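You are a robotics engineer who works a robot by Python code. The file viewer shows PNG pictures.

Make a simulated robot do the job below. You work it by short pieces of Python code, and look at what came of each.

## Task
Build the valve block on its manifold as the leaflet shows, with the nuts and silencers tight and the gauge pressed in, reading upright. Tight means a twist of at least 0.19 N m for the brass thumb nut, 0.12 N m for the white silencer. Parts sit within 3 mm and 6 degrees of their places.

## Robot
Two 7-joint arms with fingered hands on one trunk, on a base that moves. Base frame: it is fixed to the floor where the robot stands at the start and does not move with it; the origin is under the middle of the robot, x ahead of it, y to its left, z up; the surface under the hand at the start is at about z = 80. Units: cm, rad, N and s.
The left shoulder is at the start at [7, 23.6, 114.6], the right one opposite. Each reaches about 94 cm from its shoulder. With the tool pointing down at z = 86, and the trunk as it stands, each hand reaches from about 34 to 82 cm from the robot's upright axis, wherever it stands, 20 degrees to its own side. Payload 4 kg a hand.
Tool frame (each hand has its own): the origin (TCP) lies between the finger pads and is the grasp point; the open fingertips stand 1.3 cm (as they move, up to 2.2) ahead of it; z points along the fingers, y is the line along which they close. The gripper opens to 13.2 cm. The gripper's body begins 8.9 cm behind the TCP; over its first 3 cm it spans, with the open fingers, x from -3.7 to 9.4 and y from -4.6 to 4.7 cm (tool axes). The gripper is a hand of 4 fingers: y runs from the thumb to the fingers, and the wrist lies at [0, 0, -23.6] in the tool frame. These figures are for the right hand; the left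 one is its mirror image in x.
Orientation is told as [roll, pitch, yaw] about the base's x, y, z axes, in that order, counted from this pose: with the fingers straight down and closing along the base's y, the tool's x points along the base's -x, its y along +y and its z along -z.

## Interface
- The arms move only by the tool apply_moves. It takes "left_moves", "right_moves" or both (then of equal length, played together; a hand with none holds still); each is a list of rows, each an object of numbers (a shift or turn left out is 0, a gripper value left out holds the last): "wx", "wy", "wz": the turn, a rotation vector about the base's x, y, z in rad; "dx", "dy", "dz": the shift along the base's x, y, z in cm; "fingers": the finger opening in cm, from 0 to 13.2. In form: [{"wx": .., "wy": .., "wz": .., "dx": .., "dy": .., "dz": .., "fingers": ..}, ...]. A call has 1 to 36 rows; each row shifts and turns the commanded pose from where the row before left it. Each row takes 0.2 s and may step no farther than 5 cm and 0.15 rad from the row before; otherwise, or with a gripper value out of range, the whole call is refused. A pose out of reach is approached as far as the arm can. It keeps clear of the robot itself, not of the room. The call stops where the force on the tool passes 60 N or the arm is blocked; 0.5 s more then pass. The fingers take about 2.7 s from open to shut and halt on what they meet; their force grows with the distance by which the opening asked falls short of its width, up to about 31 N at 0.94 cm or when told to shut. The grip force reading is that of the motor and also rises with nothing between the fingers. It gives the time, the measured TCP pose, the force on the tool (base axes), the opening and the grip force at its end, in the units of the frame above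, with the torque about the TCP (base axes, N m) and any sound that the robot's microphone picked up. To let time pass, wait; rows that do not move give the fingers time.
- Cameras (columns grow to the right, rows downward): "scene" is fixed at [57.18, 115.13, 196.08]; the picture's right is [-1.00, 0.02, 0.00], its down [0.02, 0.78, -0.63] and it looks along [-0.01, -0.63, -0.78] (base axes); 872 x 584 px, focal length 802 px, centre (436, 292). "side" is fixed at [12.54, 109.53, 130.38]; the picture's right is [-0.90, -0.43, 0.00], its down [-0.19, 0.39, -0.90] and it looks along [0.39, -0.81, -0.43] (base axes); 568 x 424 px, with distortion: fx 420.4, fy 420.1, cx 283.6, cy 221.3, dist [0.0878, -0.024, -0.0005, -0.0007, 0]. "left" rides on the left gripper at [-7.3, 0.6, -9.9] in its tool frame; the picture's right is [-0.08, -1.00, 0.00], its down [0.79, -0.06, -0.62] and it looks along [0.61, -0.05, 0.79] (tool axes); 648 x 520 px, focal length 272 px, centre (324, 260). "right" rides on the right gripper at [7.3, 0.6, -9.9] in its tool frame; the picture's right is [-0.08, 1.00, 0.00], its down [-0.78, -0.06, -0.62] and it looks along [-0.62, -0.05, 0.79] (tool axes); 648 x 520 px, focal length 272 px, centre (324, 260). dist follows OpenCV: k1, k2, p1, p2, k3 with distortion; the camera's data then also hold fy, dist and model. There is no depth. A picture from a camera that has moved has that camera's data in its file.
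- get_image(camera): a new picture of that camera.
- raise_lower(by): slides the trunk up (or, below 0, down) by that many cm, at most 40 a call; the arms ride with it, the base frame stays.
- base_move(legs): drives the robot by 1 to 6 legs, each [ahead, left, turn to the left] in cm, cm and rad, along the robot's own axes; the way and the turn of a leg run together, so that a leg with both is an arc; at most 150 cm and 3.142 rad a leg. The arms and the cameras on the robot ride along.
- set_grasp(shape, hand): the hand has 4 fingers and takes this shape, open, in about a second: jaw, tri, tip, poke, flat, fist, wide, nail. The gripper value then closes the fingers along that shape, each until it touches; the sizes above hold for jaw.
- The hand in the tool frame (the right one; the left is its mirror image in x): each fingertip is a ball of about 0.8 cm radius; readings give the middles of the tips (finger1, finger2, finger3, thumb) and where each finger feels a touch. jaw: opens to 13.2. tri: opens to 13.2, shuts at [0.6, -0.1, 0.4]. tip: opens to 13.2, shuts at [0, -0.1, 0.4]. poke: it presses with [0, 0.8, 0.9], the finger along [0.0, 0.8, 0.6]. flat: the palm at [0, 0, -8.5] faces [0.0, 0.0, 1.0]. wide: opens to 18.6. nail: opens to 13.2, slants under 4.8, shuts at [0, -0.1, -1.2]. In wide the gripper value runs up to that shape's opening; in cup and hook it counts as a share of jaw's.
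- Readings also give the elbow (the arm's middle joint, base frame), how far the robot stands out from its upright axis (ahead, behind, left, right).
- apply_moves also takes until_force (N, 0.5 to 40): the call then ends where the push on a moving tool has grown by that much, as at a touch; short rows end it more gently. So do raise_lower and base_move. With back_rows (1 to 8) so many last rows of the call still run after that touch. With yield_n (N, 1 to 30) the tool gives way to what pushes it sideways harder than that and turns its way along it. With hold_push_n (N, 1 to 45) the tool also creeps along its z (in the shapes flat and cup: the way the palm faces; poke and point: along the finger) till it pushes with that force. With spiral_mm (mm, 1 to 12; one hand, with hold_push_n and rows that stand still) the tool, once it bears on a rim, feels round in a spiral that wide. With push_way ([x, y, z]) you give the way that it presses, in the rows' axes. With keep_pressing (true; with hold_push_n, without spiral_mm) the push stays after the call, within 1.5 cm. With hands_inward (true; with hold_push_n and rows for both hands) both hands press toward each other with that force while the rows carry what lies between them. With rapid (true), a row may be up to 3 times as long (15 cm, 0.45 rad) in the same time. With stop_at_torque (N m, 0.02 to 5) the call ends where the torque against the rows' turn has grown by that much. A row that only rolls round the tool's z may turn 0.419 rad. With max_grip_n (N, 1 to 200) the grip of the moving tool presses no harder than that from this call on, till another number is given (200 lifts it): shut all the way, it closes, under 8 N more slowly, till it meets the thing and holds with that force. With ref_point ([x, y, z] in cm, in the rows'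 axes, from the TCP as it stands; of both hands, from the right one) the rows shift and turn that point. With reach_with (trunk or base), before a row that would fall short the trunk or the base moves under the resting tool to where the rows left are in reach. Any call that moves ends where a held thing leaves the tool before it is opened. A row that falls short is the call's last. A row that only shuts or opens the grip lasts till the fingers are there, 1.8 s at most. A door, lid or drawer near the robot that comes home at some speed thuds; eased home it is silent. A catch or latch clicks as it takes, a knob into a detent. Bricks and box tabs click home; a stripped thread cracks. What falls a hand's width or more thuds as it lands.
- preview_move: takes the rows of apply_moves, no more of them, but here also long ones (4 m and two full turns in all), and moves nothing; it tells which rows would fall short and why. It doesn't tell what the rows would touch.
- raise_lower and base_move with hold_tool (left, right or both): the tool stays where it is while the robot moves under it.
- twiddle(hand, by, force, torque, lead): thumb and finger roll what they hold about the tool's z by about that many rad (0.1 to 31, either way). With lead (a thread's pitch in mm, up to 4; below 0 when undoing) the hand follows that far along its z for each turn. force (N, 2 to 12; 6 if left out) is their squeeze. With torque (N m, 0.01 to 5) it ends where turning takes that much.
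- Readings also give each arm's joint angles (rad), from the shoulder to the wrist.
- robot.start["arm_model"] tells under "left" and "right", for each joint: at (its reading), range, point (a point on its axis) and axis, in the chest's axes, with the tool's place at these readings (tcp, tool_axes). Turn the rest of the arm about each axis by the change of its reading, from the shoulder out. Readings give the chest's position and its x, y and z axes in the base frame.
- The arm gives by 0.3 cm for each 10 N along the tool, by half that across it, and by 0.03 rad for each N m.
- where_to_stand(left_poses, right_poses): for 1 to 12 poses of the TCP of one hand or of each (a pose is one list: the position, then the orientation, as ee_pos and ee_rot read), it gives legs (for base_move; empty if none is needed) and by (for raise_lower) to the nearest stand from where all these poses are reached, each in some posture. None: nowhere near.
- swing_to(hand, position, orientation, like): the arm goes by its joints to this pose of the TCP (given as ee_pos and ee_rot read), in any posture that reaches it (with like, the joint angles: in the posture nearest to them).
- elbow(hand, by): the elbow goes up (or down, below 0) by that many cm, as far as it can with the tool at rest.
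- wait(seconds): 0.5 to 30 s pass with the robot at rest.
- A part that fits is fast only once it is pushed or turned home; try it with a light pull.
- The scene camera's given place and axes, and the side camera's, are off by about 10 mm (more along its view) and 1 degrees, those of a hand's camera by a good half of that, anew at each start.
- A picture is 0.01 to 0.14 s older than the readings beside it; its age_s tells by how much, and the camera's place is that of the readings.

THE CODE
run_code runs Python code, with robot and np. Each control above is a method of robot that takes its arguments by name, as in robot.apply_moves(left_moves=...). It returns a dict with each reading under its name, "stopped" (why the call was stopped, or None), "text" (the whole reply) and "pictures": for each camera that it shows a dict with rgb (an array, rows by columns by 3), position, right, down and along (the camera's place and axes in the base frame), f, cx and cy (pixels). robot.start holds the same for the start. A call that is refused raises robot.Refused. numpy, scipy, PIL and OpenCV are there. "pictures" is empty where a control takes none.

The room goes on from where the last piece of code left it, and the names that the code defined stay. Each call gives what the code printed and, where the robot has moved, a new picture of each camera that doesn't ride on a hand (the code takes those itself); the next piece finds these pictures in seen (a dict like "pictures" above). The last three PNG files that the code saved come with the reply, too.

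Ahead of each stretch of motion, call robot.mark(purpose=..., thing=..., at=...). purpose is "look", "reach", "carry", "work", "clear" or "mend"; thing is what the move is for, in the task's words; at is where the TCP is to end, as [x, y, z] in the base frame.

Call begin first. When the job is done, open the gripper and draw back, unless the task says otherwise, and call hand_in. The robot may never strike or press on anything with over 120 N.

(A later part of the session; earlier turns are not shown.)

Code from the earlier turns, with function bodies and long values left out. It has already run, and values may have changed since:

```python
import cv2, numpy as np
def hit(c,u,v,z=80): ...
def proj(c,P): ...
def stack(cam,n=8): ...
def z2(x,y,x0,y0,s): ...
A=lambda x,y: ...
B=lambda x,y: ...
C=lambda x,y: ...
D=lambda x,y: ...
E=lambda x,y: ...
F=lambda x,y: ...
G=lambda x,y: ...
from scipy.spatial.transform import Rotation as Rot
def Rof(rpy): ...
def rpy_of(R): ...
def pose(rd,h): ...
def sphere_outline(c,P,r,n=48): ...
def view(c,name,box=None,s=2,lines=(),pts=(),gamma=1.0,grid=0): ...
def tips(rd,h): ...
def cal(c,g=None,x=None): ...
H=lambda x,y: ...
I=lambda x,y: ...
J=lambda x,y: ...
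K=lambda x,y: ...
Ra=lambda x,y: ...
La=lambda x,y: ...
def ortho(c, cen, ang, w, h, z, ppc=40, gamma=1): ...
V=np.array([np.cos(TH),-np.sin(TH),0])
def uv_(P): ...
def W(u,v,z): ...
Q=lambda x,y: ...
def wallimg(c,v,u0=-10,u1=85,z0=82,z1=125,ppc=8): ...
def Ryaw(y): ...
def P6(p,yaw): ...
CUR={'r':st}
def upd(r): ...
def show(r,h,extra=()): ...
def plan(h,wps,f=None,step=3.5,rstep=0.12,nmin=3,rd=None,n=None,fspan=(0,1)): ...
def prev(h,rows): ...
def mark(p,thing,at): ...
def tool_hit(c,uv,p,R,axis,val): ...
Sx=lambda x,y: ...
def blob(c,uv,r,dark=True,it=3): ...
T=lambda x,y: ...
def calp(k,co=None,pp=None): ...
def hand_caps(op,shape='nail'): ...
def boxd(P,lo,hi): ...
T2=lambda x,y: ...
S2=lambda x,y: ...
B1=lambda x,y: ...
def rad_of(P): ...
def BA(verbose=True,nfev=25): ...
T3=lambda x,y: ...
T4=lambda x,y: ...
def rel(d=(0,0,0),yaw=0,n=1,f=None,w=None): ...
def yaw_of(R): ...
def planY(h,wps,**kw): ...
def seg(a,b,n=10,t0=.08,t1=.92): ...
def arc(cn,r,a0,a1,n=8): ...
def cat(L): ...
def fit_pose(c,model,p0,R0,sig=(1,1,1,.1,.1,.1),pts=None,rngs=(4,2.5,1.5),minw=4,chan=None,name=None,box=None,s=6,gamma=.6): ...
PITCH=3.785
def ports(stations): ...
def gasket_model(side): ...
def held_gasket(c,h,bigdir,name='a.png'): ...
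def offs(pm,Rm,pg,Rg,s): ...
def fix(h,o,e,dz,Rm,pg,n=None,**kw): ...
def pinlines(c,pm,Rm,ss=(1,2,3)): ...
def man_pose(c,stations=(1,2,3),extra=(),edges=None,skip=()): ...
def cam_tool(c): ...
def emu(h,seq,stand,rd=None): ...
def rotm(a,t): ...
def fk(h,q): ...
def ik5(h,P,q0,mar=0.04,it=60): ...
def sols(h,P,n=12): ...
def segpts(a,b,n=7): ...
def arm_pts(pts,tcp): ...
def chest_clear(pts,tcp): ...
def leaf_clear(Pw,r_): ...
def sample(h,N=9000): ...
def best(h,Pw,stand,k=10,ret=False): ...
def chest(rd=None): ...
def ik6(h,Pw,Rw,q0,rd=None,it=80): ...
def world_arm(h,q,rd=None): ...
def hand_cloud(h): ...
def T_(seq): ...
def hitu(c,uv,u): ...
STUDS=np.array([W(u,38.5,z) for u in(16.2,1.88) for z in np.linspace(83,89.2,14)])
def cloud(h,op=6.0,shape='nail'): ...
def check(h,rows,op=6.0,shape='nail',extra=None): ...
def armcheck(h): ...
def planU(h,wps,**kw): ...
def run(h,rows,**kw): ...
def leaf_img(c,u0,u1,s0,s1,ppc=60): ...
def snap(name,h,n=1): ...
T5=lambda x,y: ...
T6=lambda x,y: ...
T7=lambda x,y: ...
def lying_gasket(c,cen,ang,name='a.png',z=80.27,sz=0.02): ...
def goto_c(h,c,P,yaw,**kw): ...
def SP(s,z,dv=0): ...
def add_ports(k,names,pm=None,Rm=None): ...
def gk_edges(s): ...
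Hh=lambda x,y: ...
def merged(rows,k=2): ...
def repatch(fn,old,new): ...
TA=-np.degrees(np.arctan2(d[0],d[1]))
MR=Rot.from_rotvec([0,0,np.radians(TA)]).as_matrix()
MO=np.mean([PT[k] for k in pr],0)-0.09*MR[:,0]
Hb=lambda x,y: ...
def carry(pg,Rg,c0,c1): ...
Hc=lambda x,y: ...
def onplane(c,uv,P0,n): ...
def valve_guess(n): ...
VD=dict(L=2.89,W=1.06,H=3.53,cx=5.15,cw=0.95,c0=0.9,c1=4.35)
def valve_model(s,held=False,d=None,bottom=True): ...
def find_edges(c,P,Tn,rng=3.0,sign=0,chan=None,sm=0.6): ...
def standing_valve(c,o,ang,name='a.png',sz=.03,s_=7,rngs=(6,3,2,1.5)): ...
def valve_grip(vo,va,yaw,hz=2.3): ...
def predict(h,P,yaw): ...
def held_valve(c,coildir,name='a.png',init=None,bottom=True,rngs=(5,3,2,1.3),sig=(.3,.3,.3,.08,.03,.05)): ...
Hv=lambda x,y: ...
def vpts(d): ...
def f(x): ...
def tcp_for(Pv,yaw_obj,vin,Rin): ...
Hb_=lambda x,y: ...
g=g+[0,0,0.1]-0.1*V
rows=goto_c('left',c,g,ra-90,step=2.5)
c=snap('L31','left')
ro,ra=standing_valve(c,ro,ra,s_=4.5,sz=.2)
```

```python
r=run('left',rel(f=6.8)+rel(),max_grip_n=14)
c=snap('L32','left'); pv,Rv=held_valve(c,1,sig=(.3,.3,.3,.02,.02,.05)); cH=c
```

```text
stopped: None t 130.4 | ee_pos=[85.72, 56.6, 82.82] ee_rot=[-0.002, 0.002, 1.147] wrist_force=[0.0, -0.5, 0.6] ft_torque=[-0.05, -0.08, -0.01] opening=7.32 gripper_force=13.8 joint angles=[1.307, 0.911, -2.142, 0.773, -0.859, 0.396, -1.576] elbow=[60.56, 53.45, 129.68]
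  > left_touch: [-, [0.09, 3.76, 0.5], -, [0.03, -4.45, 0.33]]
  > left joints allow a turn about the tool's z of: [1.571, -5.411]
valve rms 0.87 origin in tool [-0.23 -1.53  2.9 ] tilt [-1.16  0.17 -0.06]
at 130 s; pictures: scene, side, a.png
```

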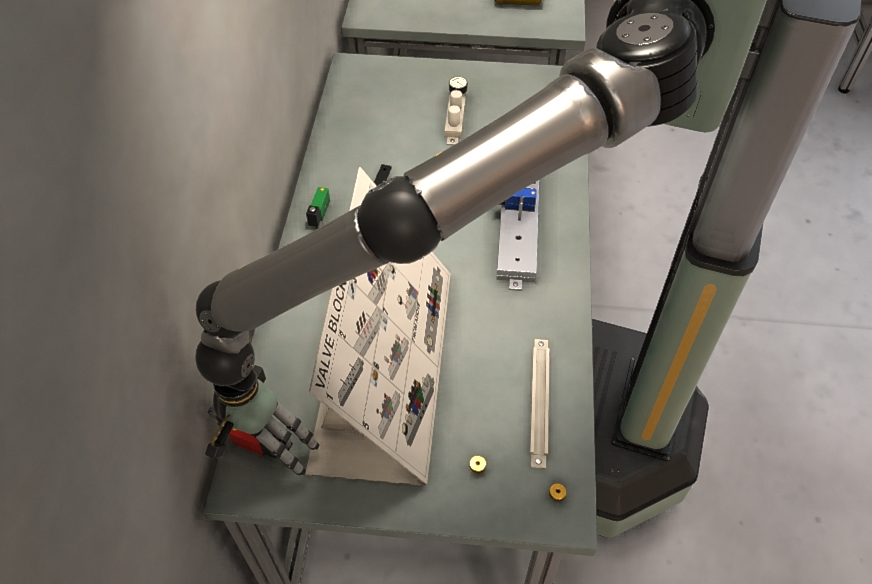

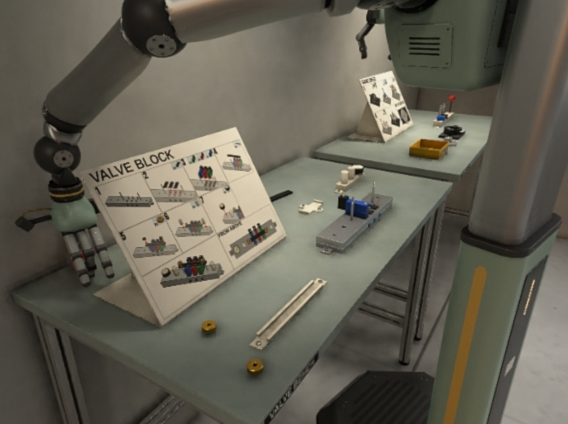

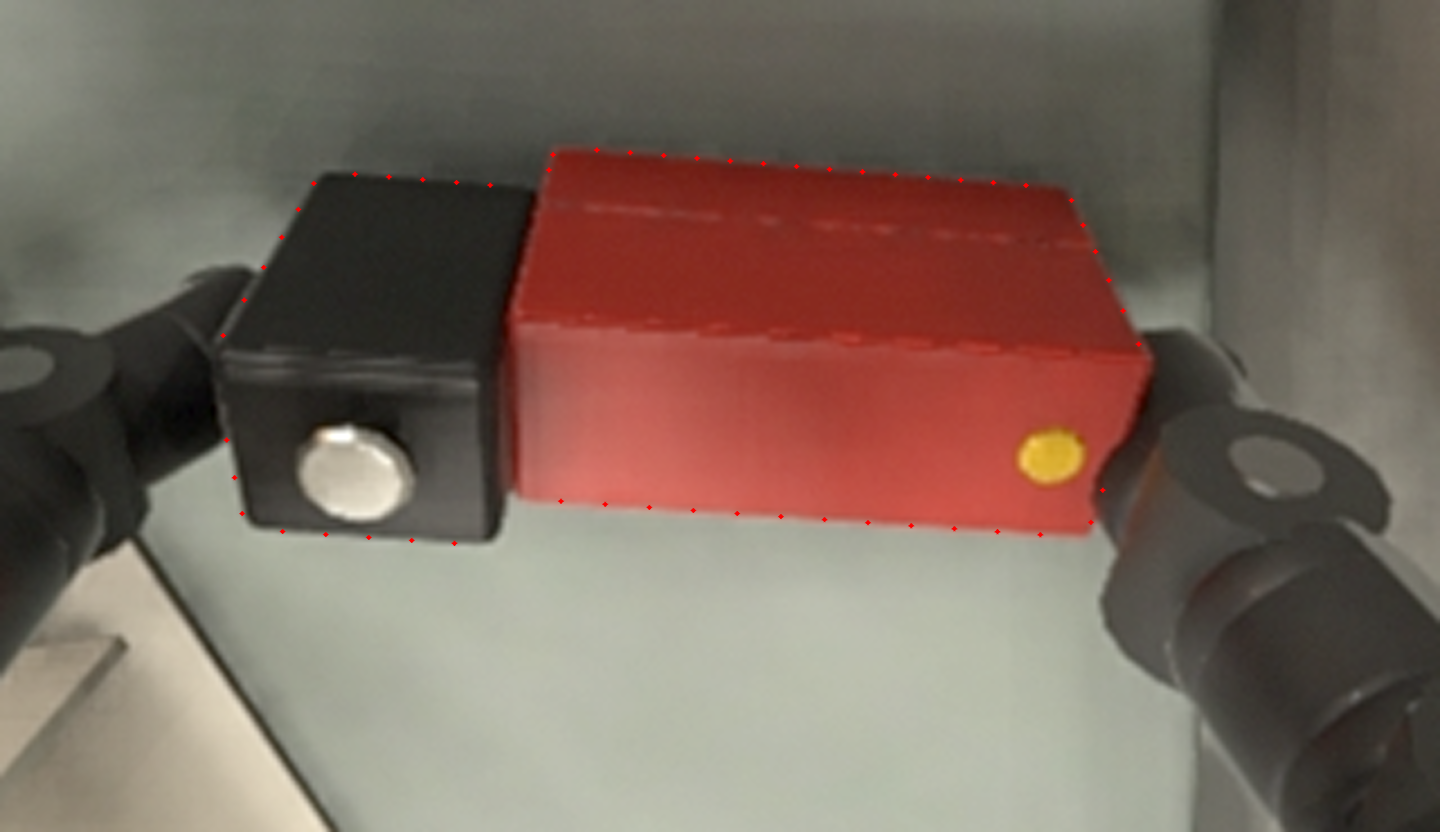

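```python
print(CUR['r']['left_fingertips'])
def checkh(h,rows,Pt,boxes=()):
    """Pt: points of the held thing in the tool frame"""
    p,R=pose(CUR['r'],h); out={'leaf':(99,0),'wall':(99,0),'stud':(99,0),'box':(99,0)}
    for i,rw in enumerate(rows):
        for _ in range(3):
            p=p+np.array([rw.get(k,0) for k in('dx','dy','dz')])/3; R=Rot.from_rotvec(np.array([rw.get(k,0) for k in('wx','wy','wz')])/3).as_matrix()@R
            Pw=p+Pt@R.T; z=np.zeros(len(Pw))
            d={'leaf':leaf_clear(Pw,z),'wall':(85.8-Pw@V).min(),'stud':(np.linalg.norm(Pw[:,None]-STUDS[None],axis=2).min(1)-.3).min(),'box':min([boxd(Pw,lo,hi).min() for lo,hi in boxes] or [99])}
            for k in d:
                if d[k]<out[k][0]: out[k]=(round(float(d[k]),1),i+1)
    print('held clear',out); return out
def intool(c,pv,Rv):
    p,R=pose(c['rd'],c['g']); return R.T@(pv-p),R.T@Rv
vin,Rin=intool(c,pv,Rv)
VP=np.array([(x,y,z) for x in np.linspace(-2.85,5.19,6) for y in(-1.05,0,1.05) for z in(0,2,4)])
Pt=vin+VP@Rin.T
MOL=MO+MR@np.array([0.02,-0.14,0.05])
P2,y2=tcp_for(MOL+[0,0,5.2],TA,vin,Rin); y2=(y2+180)%360-180; print(P2,uv_(P2),y2)
p,R=pose(CUR['r'],'left')
wps=[(p+[0,0,5]-0.3*V,65),(W(69.5,77.5,100),53),(W(67,77,110),45),(W(48,72,114),10),(W(28,62,113),-30),(W(14,48,103),-75),(P2+[0,0,4]+1.0*V,y2+2),(P2,y2)]
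rows=planU('left',wps,step=4.0,rstep=.125); check('left',rows,8.2,'tip'); checkh('left',rows,Pt,[((11.7,35.6,80),(13.9,43.8,87.7))]); t=prev('left',rows)
```

```text
[[-2.27, 8.92, -0.11], [0.02, 4.3, 0.44], [2.32, 8.79, -0.12], [0.03, -5.14, 0.38]]
[40.8   4.28 91.13] [ 9.04 40.01 91.13] -97.03843784291779
clear {'leaf': (2.0, 7), 'wall': (1.0, 1), 'stud': (6.8, 30), 'man': (6.7, 30)}
held clear {'leaf': (3.8, 19), 'wall': (2.8, 1), 'stud': (5.6, 30), 'box': (1.9, 30)}
30 rows: every row is in reach
left fingertips at the last pose, as now bent (base frame): [[49.0, 0.8, 91.2], [44.7, 3.6, 90.6], [49.4, 5.4, 91.2], [35.4, 4.8, 90.8]]
at 130 s; pictures: scene, side
```

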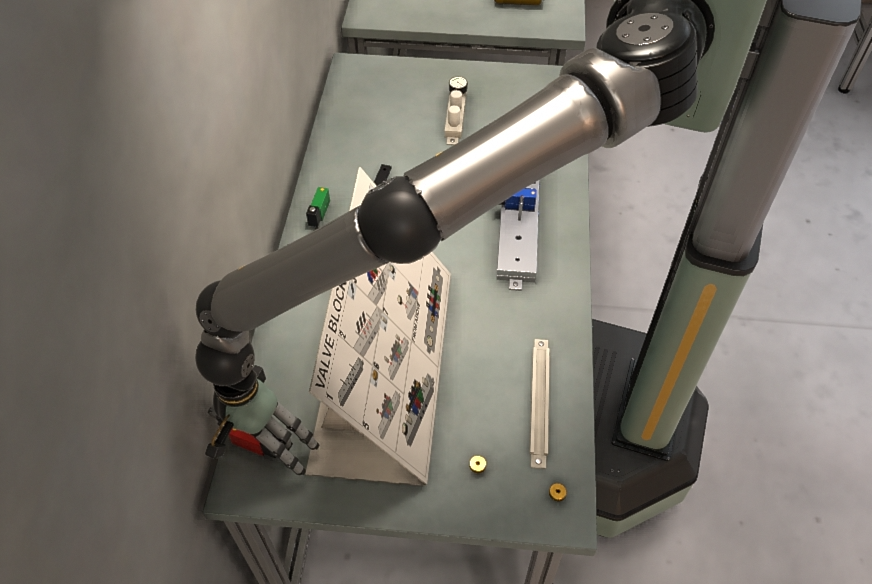

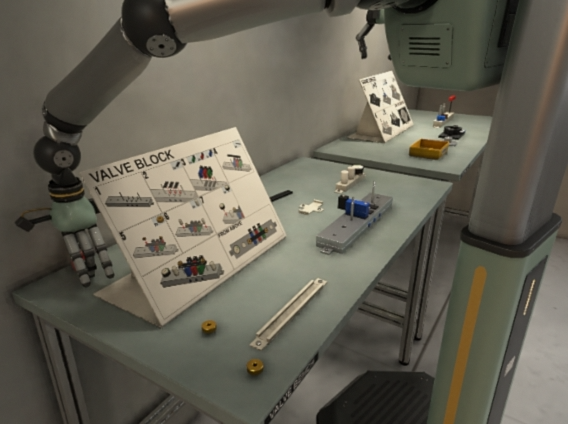

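```python
mark('carry','red valve',list(P2-[0,0,4.9]))
r=run('left',rows)
c=snap('L33','left'); pv1,Rv1=carry(pv,Rv,cH,c)
pv2,Rv2=held_valve(c,1,init=(pv1,Rv1),name='b.png',rngs=(3,2,1.3))
view(c,'a.png',(190,0,490,345),4,lines=pinlines(c,MOL,MR),gamma=.7)
```

```text
stopped: None t 137.7 | ee_pos=[40.53, 4.31, 91.12] ee_rot=[0.001, 0.002, -1.693] wrist_force=[0.2, 0.0, -1.2] ft_torque=[0.03, -0.04, 0.0] opening=8.38 gripper_force=14.1 joint angles=[1.641, -0.159, -2.161, 2.046, -0.998, -0.201, -2.354] elbow=[59.81, 17.8, 138.15]
  > left_touch: [-, [-0.04, 3.85, 0.45], -, [-0.01, -4.39, 0.39]]
  > left joints allow a turn about the tool's z of: [0.698, -5.411]
valve rms 0.69 origin in tool [-0.22 -1.55  2.85] tilt [ 0.21  0.57 -0.38]
at 138 s; pictures: scene, side, b.png, a.png
```

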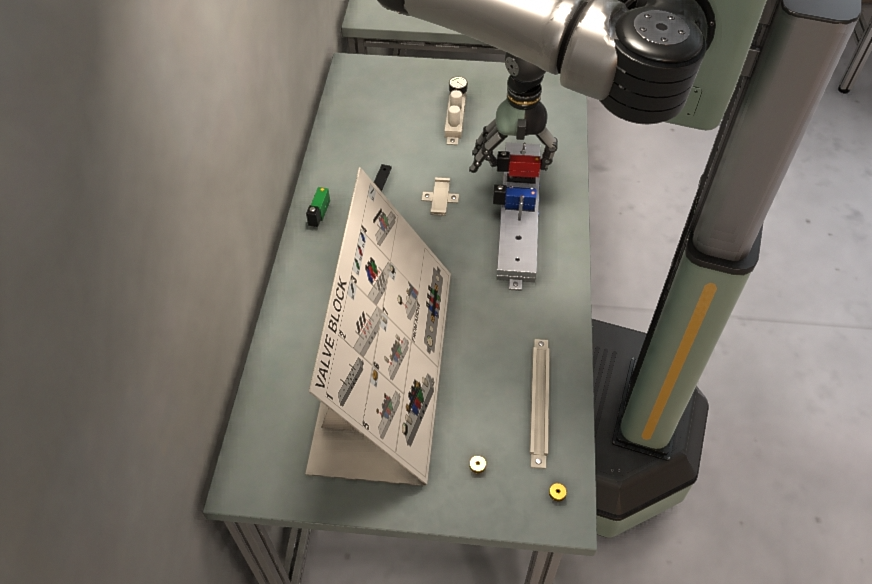

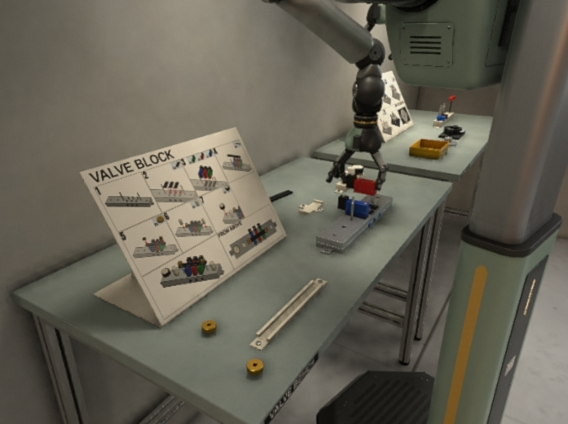

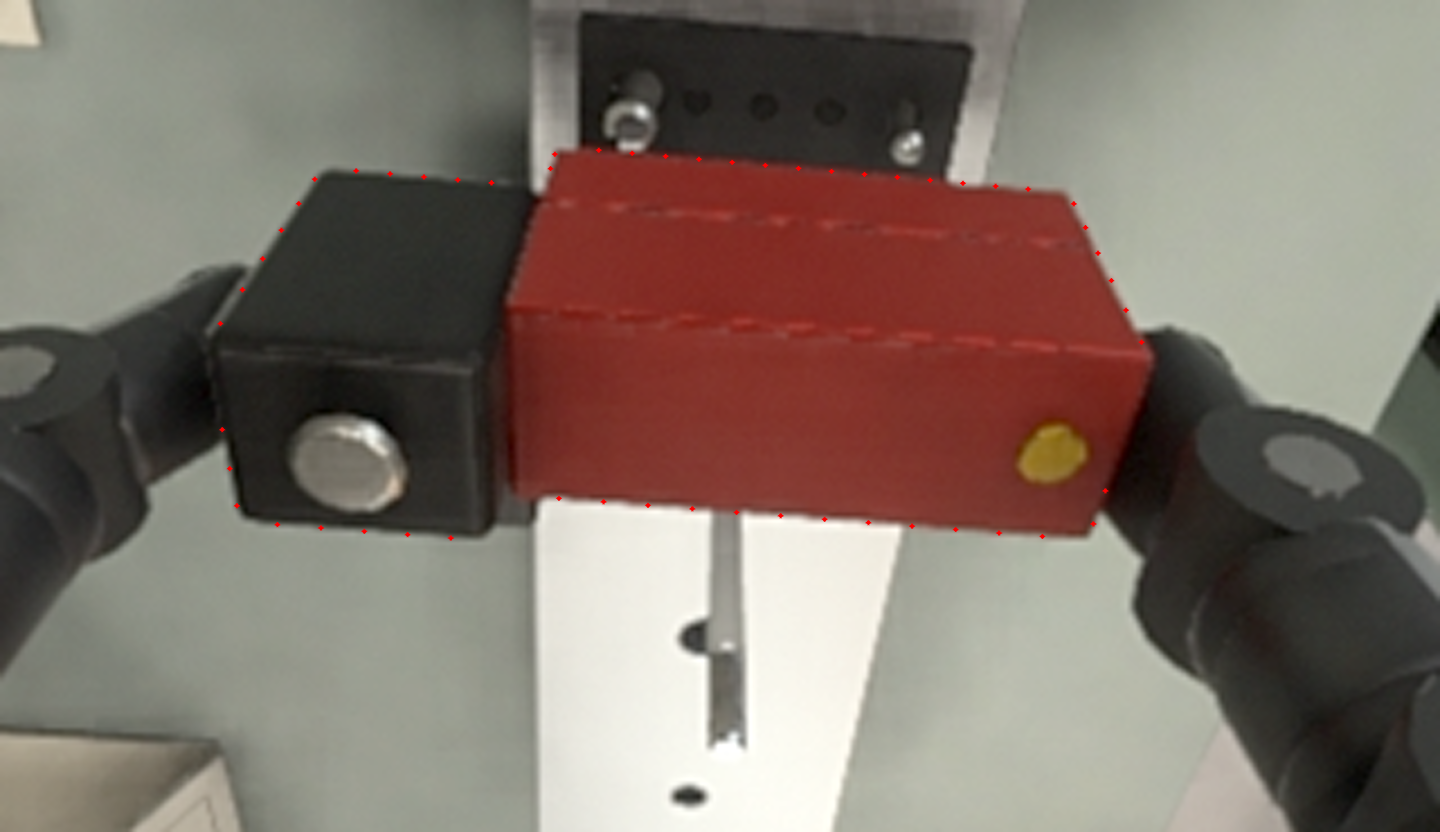

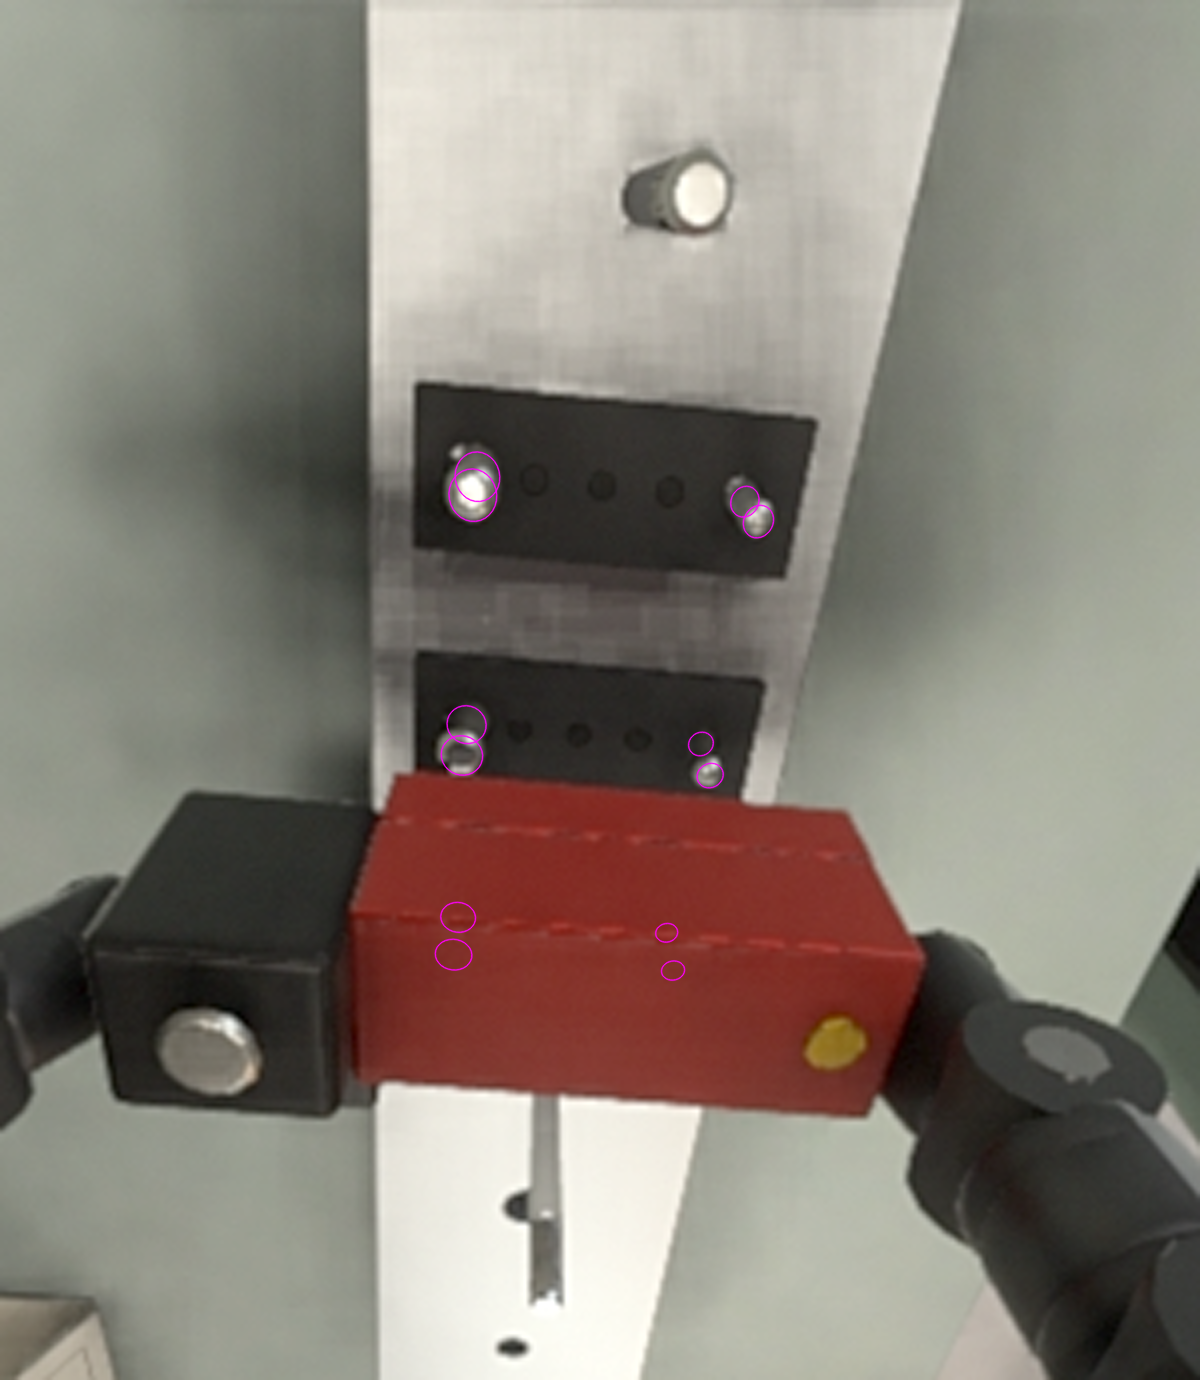

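```python
def EX(l): return [(np.array(a,float),np.array(Hb_(*b))) for a,b in l]
ex=EX([((0,-7.18,6.5),(700,192)),((2,-PITCH,1.4),(470,492)),((-2,-PITCH,1.4),(758,518)),((2,0,1.4),(459,754)),((-2,0,1.4),(708,773)),((0,7.19,6.5),(546,1304)),((0,17.14,0),(513,1347))])
pm,Rm=man_pose(c,(),extra=ex)
for P,px in ex: print(P,proj(c,pm+Rm@P)-px)
pv,Rv=pv2,Rv2; c0=c
o,e=offs(pm,Rm,pv,Rv,2)
```

```text
manifold fit 7 rms 1.01 shift [ 0.05 -0.2  -0.04] rot deg [-0.22 -0.11 -0.05]
[ 0.   -7.18  6.5 ] [-0.09  0.23]
[ 2.   -3.79  1.4 ] [ 0.15 -0.21]
[-2.   -3.79  1.4 ] [-0.23 -0.09]
[2.  0.  1.4] [ 0.18 -0.45]
[-2.   0.   1.4] [ 0.11 -0.18]
[0.   7.19 6.5 ] [0.03 0.55]
[ 0.   17.14  0.  ] [-0.12  0.33]
offset v,u,z [-0.22 -0.27  5.27] rot deg (v,u,z) [ 0.52  0.75 -0.33]
at 138 s; pictures: none, as the robot has not moved
```

```python
rows=fix('left',o+[0,-0.04,0],e,-3.4,Rm,pv,step=1.2)
r=run('left',rows)
c=snap('L34','left'); pv1,Rv1=carry(pv,Rv,c0,c)
view(c,'a.png',(190,0,490,345),4,lines=pinlines(c,pm,Rm),gamma=.7)
```

```text
stopped: None t 139.0 | ee_pos=[40.66, 4.34, 87.57] ee_rot=[0.001, 0.001, -1.695] wrist_force=[-0.6, -0.1, -1.0] ft_torque=[0.02, 0.0, 0.0] opening=8.38 gripper_force=13.3 joint angles=[1.536, -0.143, -2.197, 1.976, -1.002, -0.265, -2.426] elbow=[59.86, 17.99, 134.32]
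  > left_touch: [-, [0.02, 3.76, 0.52], -, [-0.06, -4.34, 0.37]]
  > left joints allow a turn about the tool's z of: [0.698, -5.585]
at 139 s; pictures: scene, side, a.png
```

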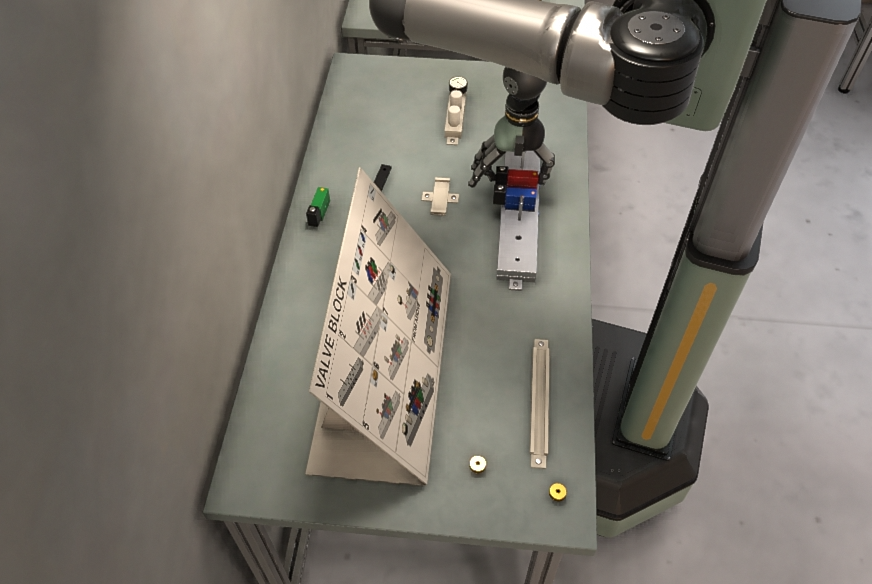

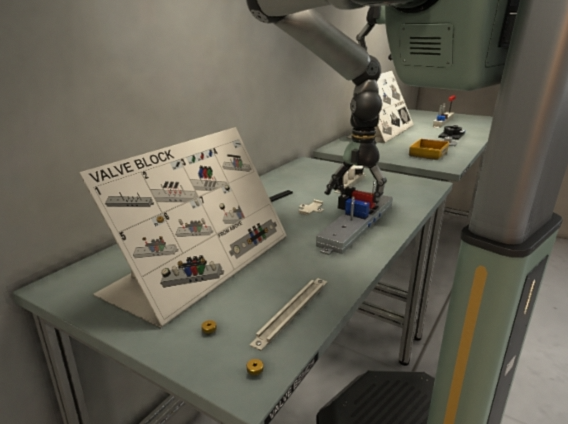

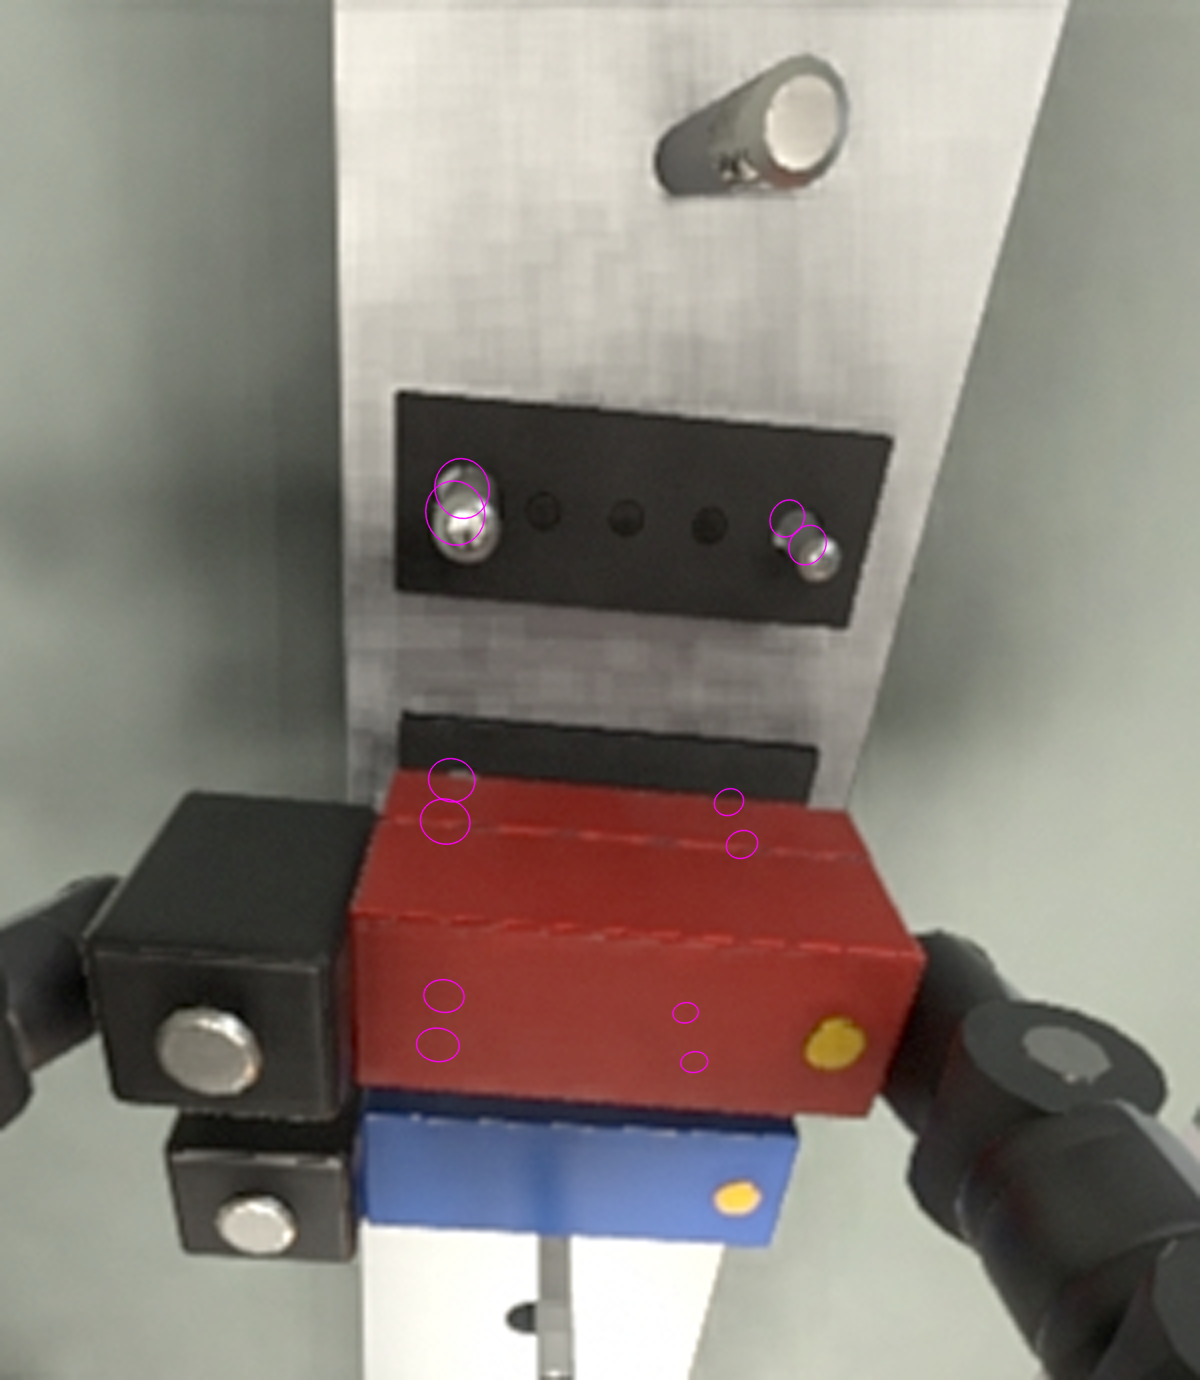

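```python
ex=EX([((0,-7.18,6.5),(804,122)),((2,-PITCH,1.4),(466,531)),((-2,-PITCH,1.4),(818,560)),((0,11.75,0),(530,1318))])
pm,Rm=man_pose(c,(),extra=ex)
for P,px in ex: print(P,proj(c,pm+Rm@P)-px)
o,e=offs(pm,Rm,pv1,Rv1,2)
def boxl(c,pm,Rm,s,z=0.3,hh=3.48):
    y0=(2-s)*PITCH; q=[(-2.85,y0-1.05),(2.85,y0-1.05),(2.85,y0+1.05),(-2.85,y0+1.05),(-2.85,y0-1.05)]
    return [proj(c,pm+np.array([(x,y,zz) for x,y in q])@Rm.T) for zz in (z,z+hh)]
view(c,'a.png',(190,0,490,345),4,lines=boxl(c,pm,Rm,1)+boxl(c,pm,Rm,2)[:1]+boxl(c,pm,Rm,3)[:1],gamma=.7)
```

```text
manifold fit 4 rms 1.5 shift [-0.06 -0.08  0.01] rot deg [ 0.05 -0.38 -0.33]
[ 0.   -7.18  6.5 ] [-0.05  0.1 ]
[ 2.   -3.79  1.4 ] [-0.03 -1.02]
[-2.   -3.79  1.4 ] [ 0.14 -0.03]
[ 0.   11.75  0.  ] [0.02 0.2 ]
offset v,u,z [-0.12  0.02  1.87] rot deg (v,u,z) [ 0.33  1.01 -0.14]
at 139 s; pictures: a.png
```

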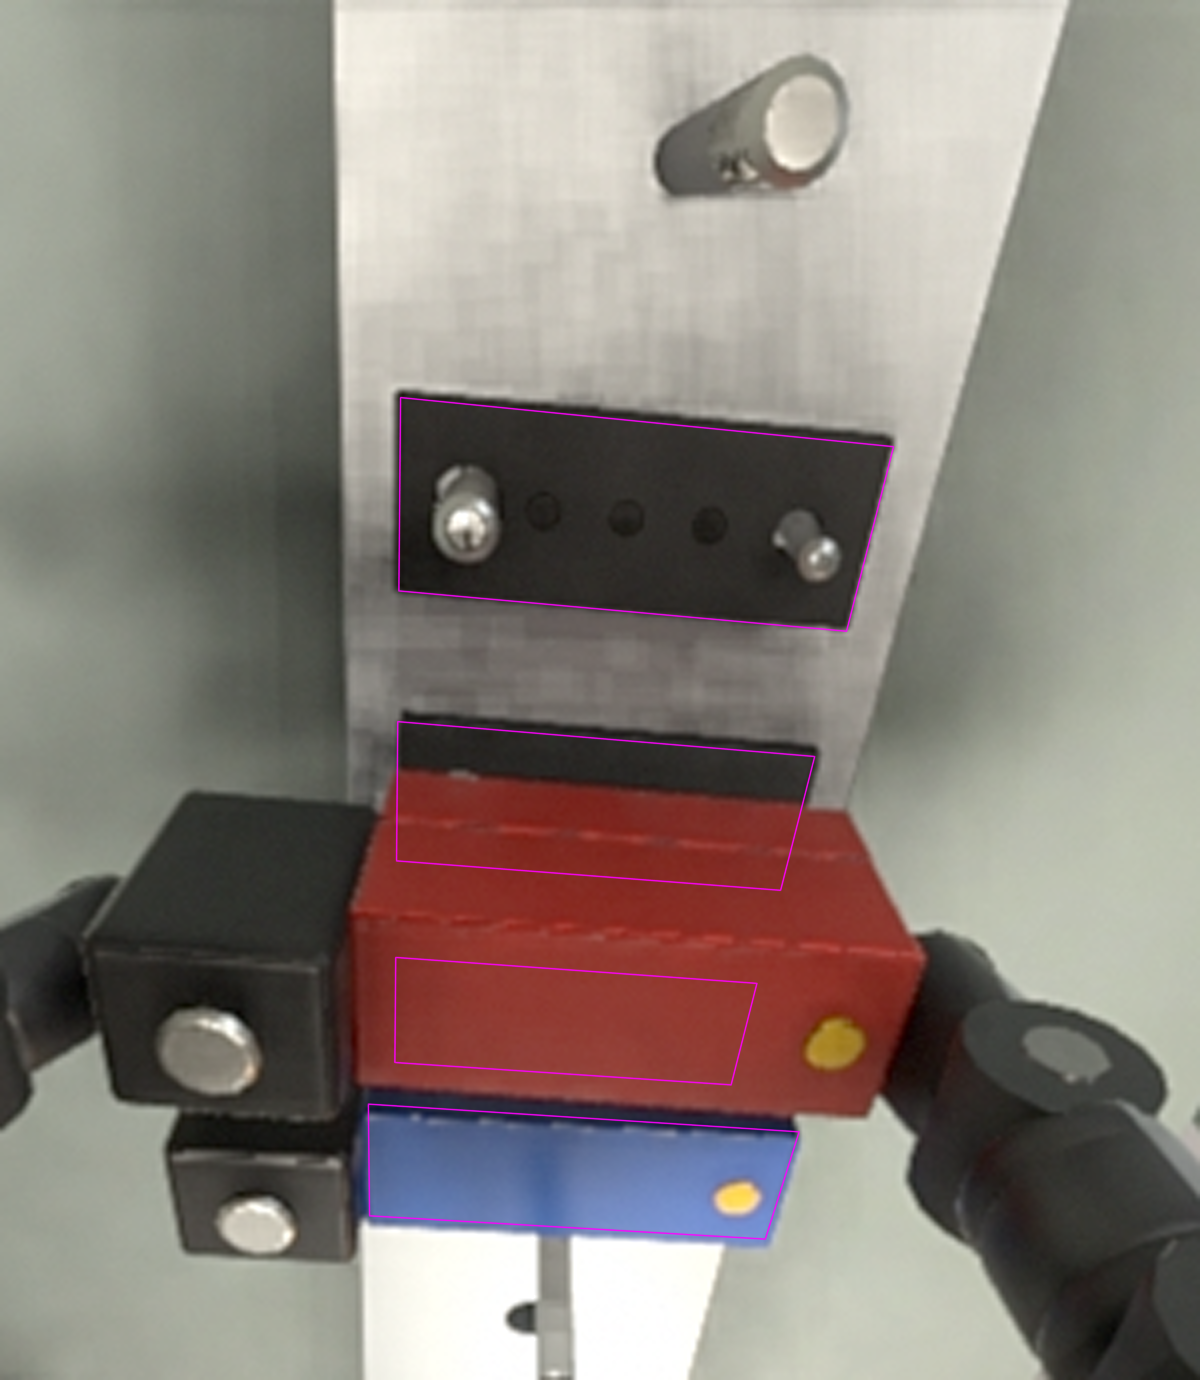

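```python
d=Rm@np.array([0.13,0.0,0])
rows=rel(d+[0,0,-0.25])+rel((0,0,-1.8),n=6)
r=run('left',rows,until_force=7)
c=snap('L35','left')
view(c,'a.png',(190,0,490,345),4,gamma=.7)
```

```text
stopped: stopped in row 4 (left hand): the force on the tool changed by as much as was asked; the commanded pose now lies on the row's line, as far along as the tool got t 140.3 | ee_pos=[40.8, 4.59, 87.23] ee_rot=[0.0, 0.002, -1.694] wrist_force=[0.0, 0.2, -0.7] ft_torque=[-0.07, 0.0, -0.01] opening=8.38 gripper_force=14.5 joint angles=[1.531, -0.14, -2.206, 1.972, -0.995, -0.272, -2.435] elbow=[59.98, 18.45, 134.31]
  > left_touch: [-, [0.01, 3.85, 0.51], -, [-0.02, -4.33, 0.28]]
  > left joints allow a turn about the tool's z of: [0.698, -5.585]
  > stopped in row 4 (left hand): the force on the tool changed by as much as was asked; the commanded pose now lies on the row's line, as far along as the tool got
at 140 s; pictures: scene, side, a.png
```

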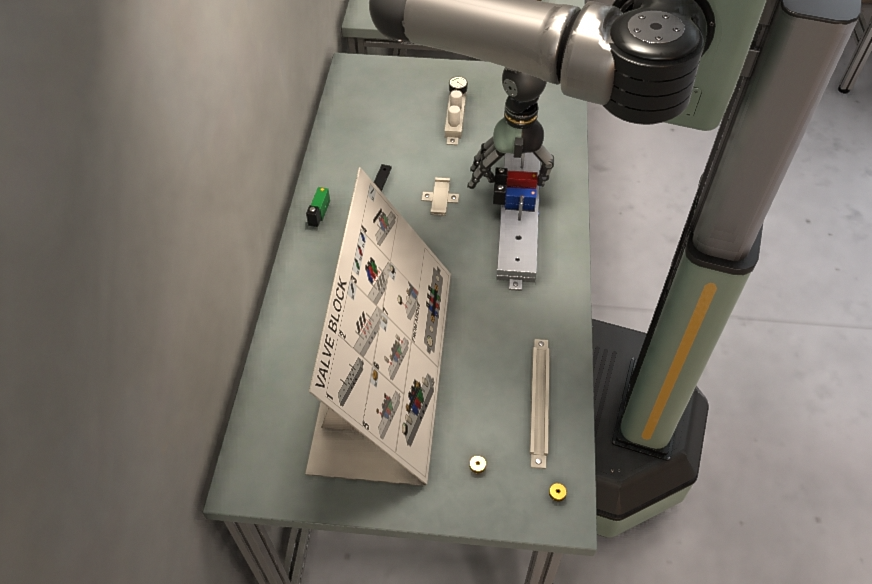

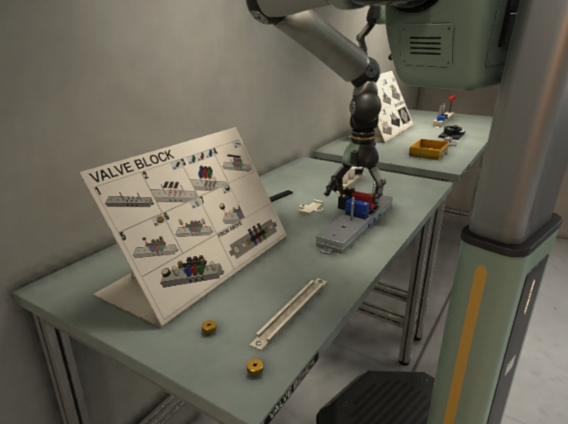

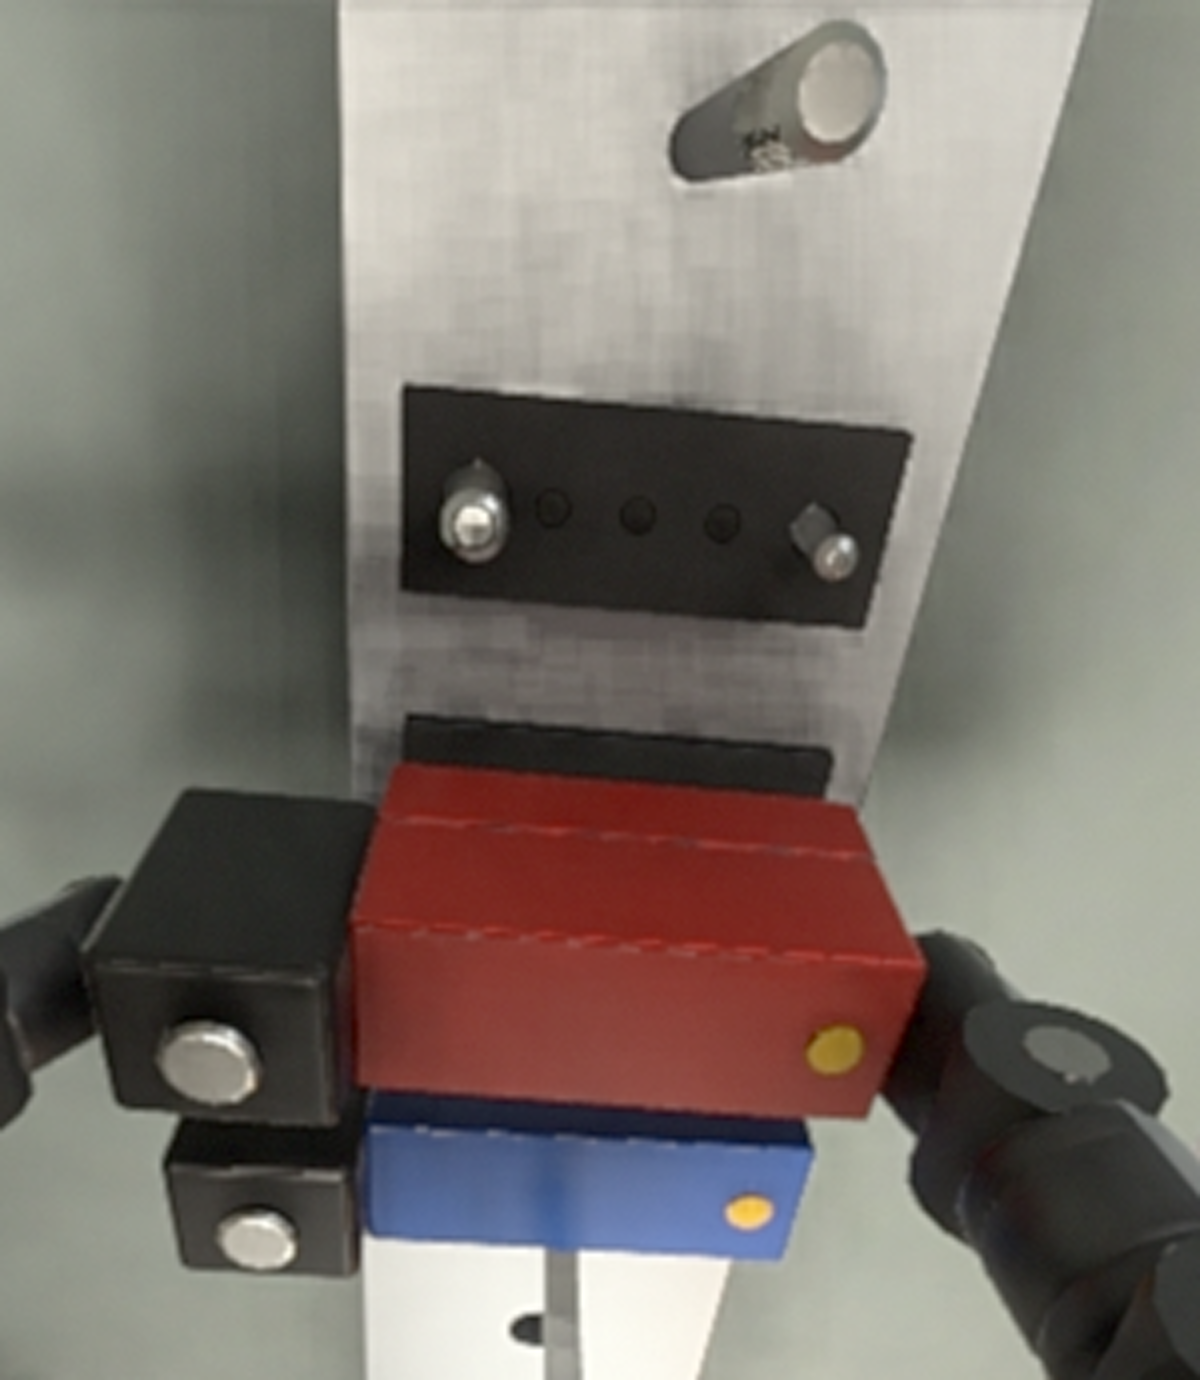

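```python
ex=EX([((0,-7.18,6.5),(837,92)),((2,-PITCH,1.4),(471,526)),((-2,-PITCH,1.4),(836,558)),((0,11.75,0),(534,1329))])
pm,Rm=man_pose(c,(),extra=ex)
for P,px in ex: print(P,proj(c,pm+Rm@P)-px)
pv1,Rv1=carry(pv,Rv,c0,c); offs(pm,Rm,pv1,Rv1,2)
pv2,Rv2=held_valve(c,1,init=(pv1,Rv1),name='b.png',rngs=(4,3,2,1.3),sig=(.3,.3,.3,.15,.03,.05))
o,e=offs(pm,Rm,pv2,Rv2,2)
print(VD)
```

```text
manifold fit 4 rms 0.7 shift [ 0.1  -0.14  0.01] rot deg [-0.19 -0.33 -0.34]
[ 0.   -7.18  6.5 ] [-0.04  0.03]
[ 2.   -3.79  1.4 ] [ 0.07 -0.45]
[-2.   -3.79  1.4 ] [-0.02  0.11]
[ 0.   11.75  0.  ] [0.07 0.14]
offset v,u,z [-0.04  0.15  1.46] rot deg (v,u,z) [ 0.53  0.91 -0.14]
valve rms 0.74 origin in tool [-0.38 -1.55  2.8 ] tilt [-3.83  0.6  -0.24]
offset v,u,z [-0.05 -0.01  1.51] rot deg (v,u,z) [-3.51  0.94  0.01]
{'L': 2.85, 'W': 1.05, 'H': 3.48, 'cx': 5.19, 'cw': 0.945, 'c0': 0.83, 'c1': 4.29}
at 140 s; pictures: b.png
```

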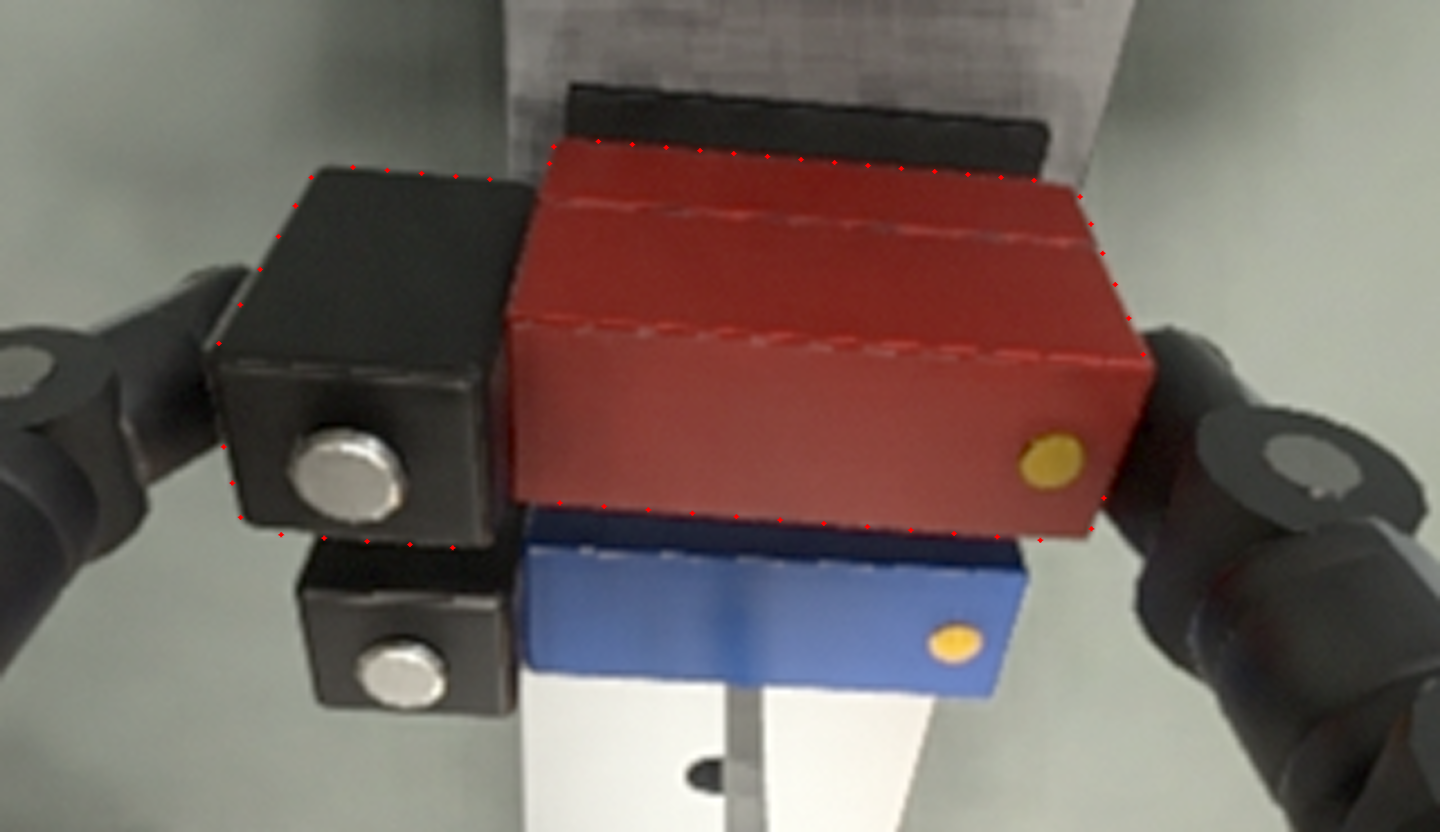

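```python
def fix3(h,pg,shift,rv,n=2):
    p,R=pose(CUR['r'],h); Rc=Rot.from_rotvec(rv).as_matrix(); d=np.array(shift)+pg+Rc@(p-pg)-p
    return rel(d,n=n,w=rv)
rows=fix3('left',pv2,Rm@np.array([0.04,-0.07,0.1]),Rm@np.radians([3.3,-0.4,0]),n=2); print(rows)
r=run('left',rows+rel((0,0,-1.6),n=8),until_force=5)
c0=c; pv,Rv=pv2,Rv2
c=snap('L36','left')
view(c,'a.png',(190,0,490,345),4,gamma=.7)
```

```text
[{'dx': -0.004821225192934264, 'dy': -0.11424534554041443, 'dz': 0.0691470758374777, 'wx': 0.028103018584910915, 'wy': -0.0071899091078212905, 'wz': 0.00017656612982905166}, {'dx': -0.004821225192934264, 'dy': -0.11424534554041443, 'dz': 0.0691470758374777, 'wx': 0.028103018584910915, 'wy': -0.0071899091078212905, 'wz': 0.00017656612982905166}]
stopped: stopped in row 9 (left hand): the force on the tool changed by as much as was asked; the commanded pose now lies on the row's line, as far along as the tool got t 142.5 | ee_pos=[40.88, 4.25, 86.31] ee_rot=[0.003, 0.06, -1.699] wrist_force=[-2.2, 1.2, -0.1] ft_torque=[0.0, 0.04, 0.03] opening=8.37 gripper_force=14.0 joint angles=[1.475, -0.162, -2.169, 1.895, -1.089, -0.236, -2.454] elbow=[59.48, 17.75, 132.37]
  > left_touch: [-, [0.04, 3.63, 0.52], -, [0.03, -4.48, 0.4]]
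  > left joints allow a turn about the tool's z of: [0.698, -5.585]
  > stopped in row 9 (left hand): the force on the tool changed by as much as was asked; the commanded pose now lies on the row's line, as far along as the tool got
at 143 s; pictures: scene, side, a.png
```

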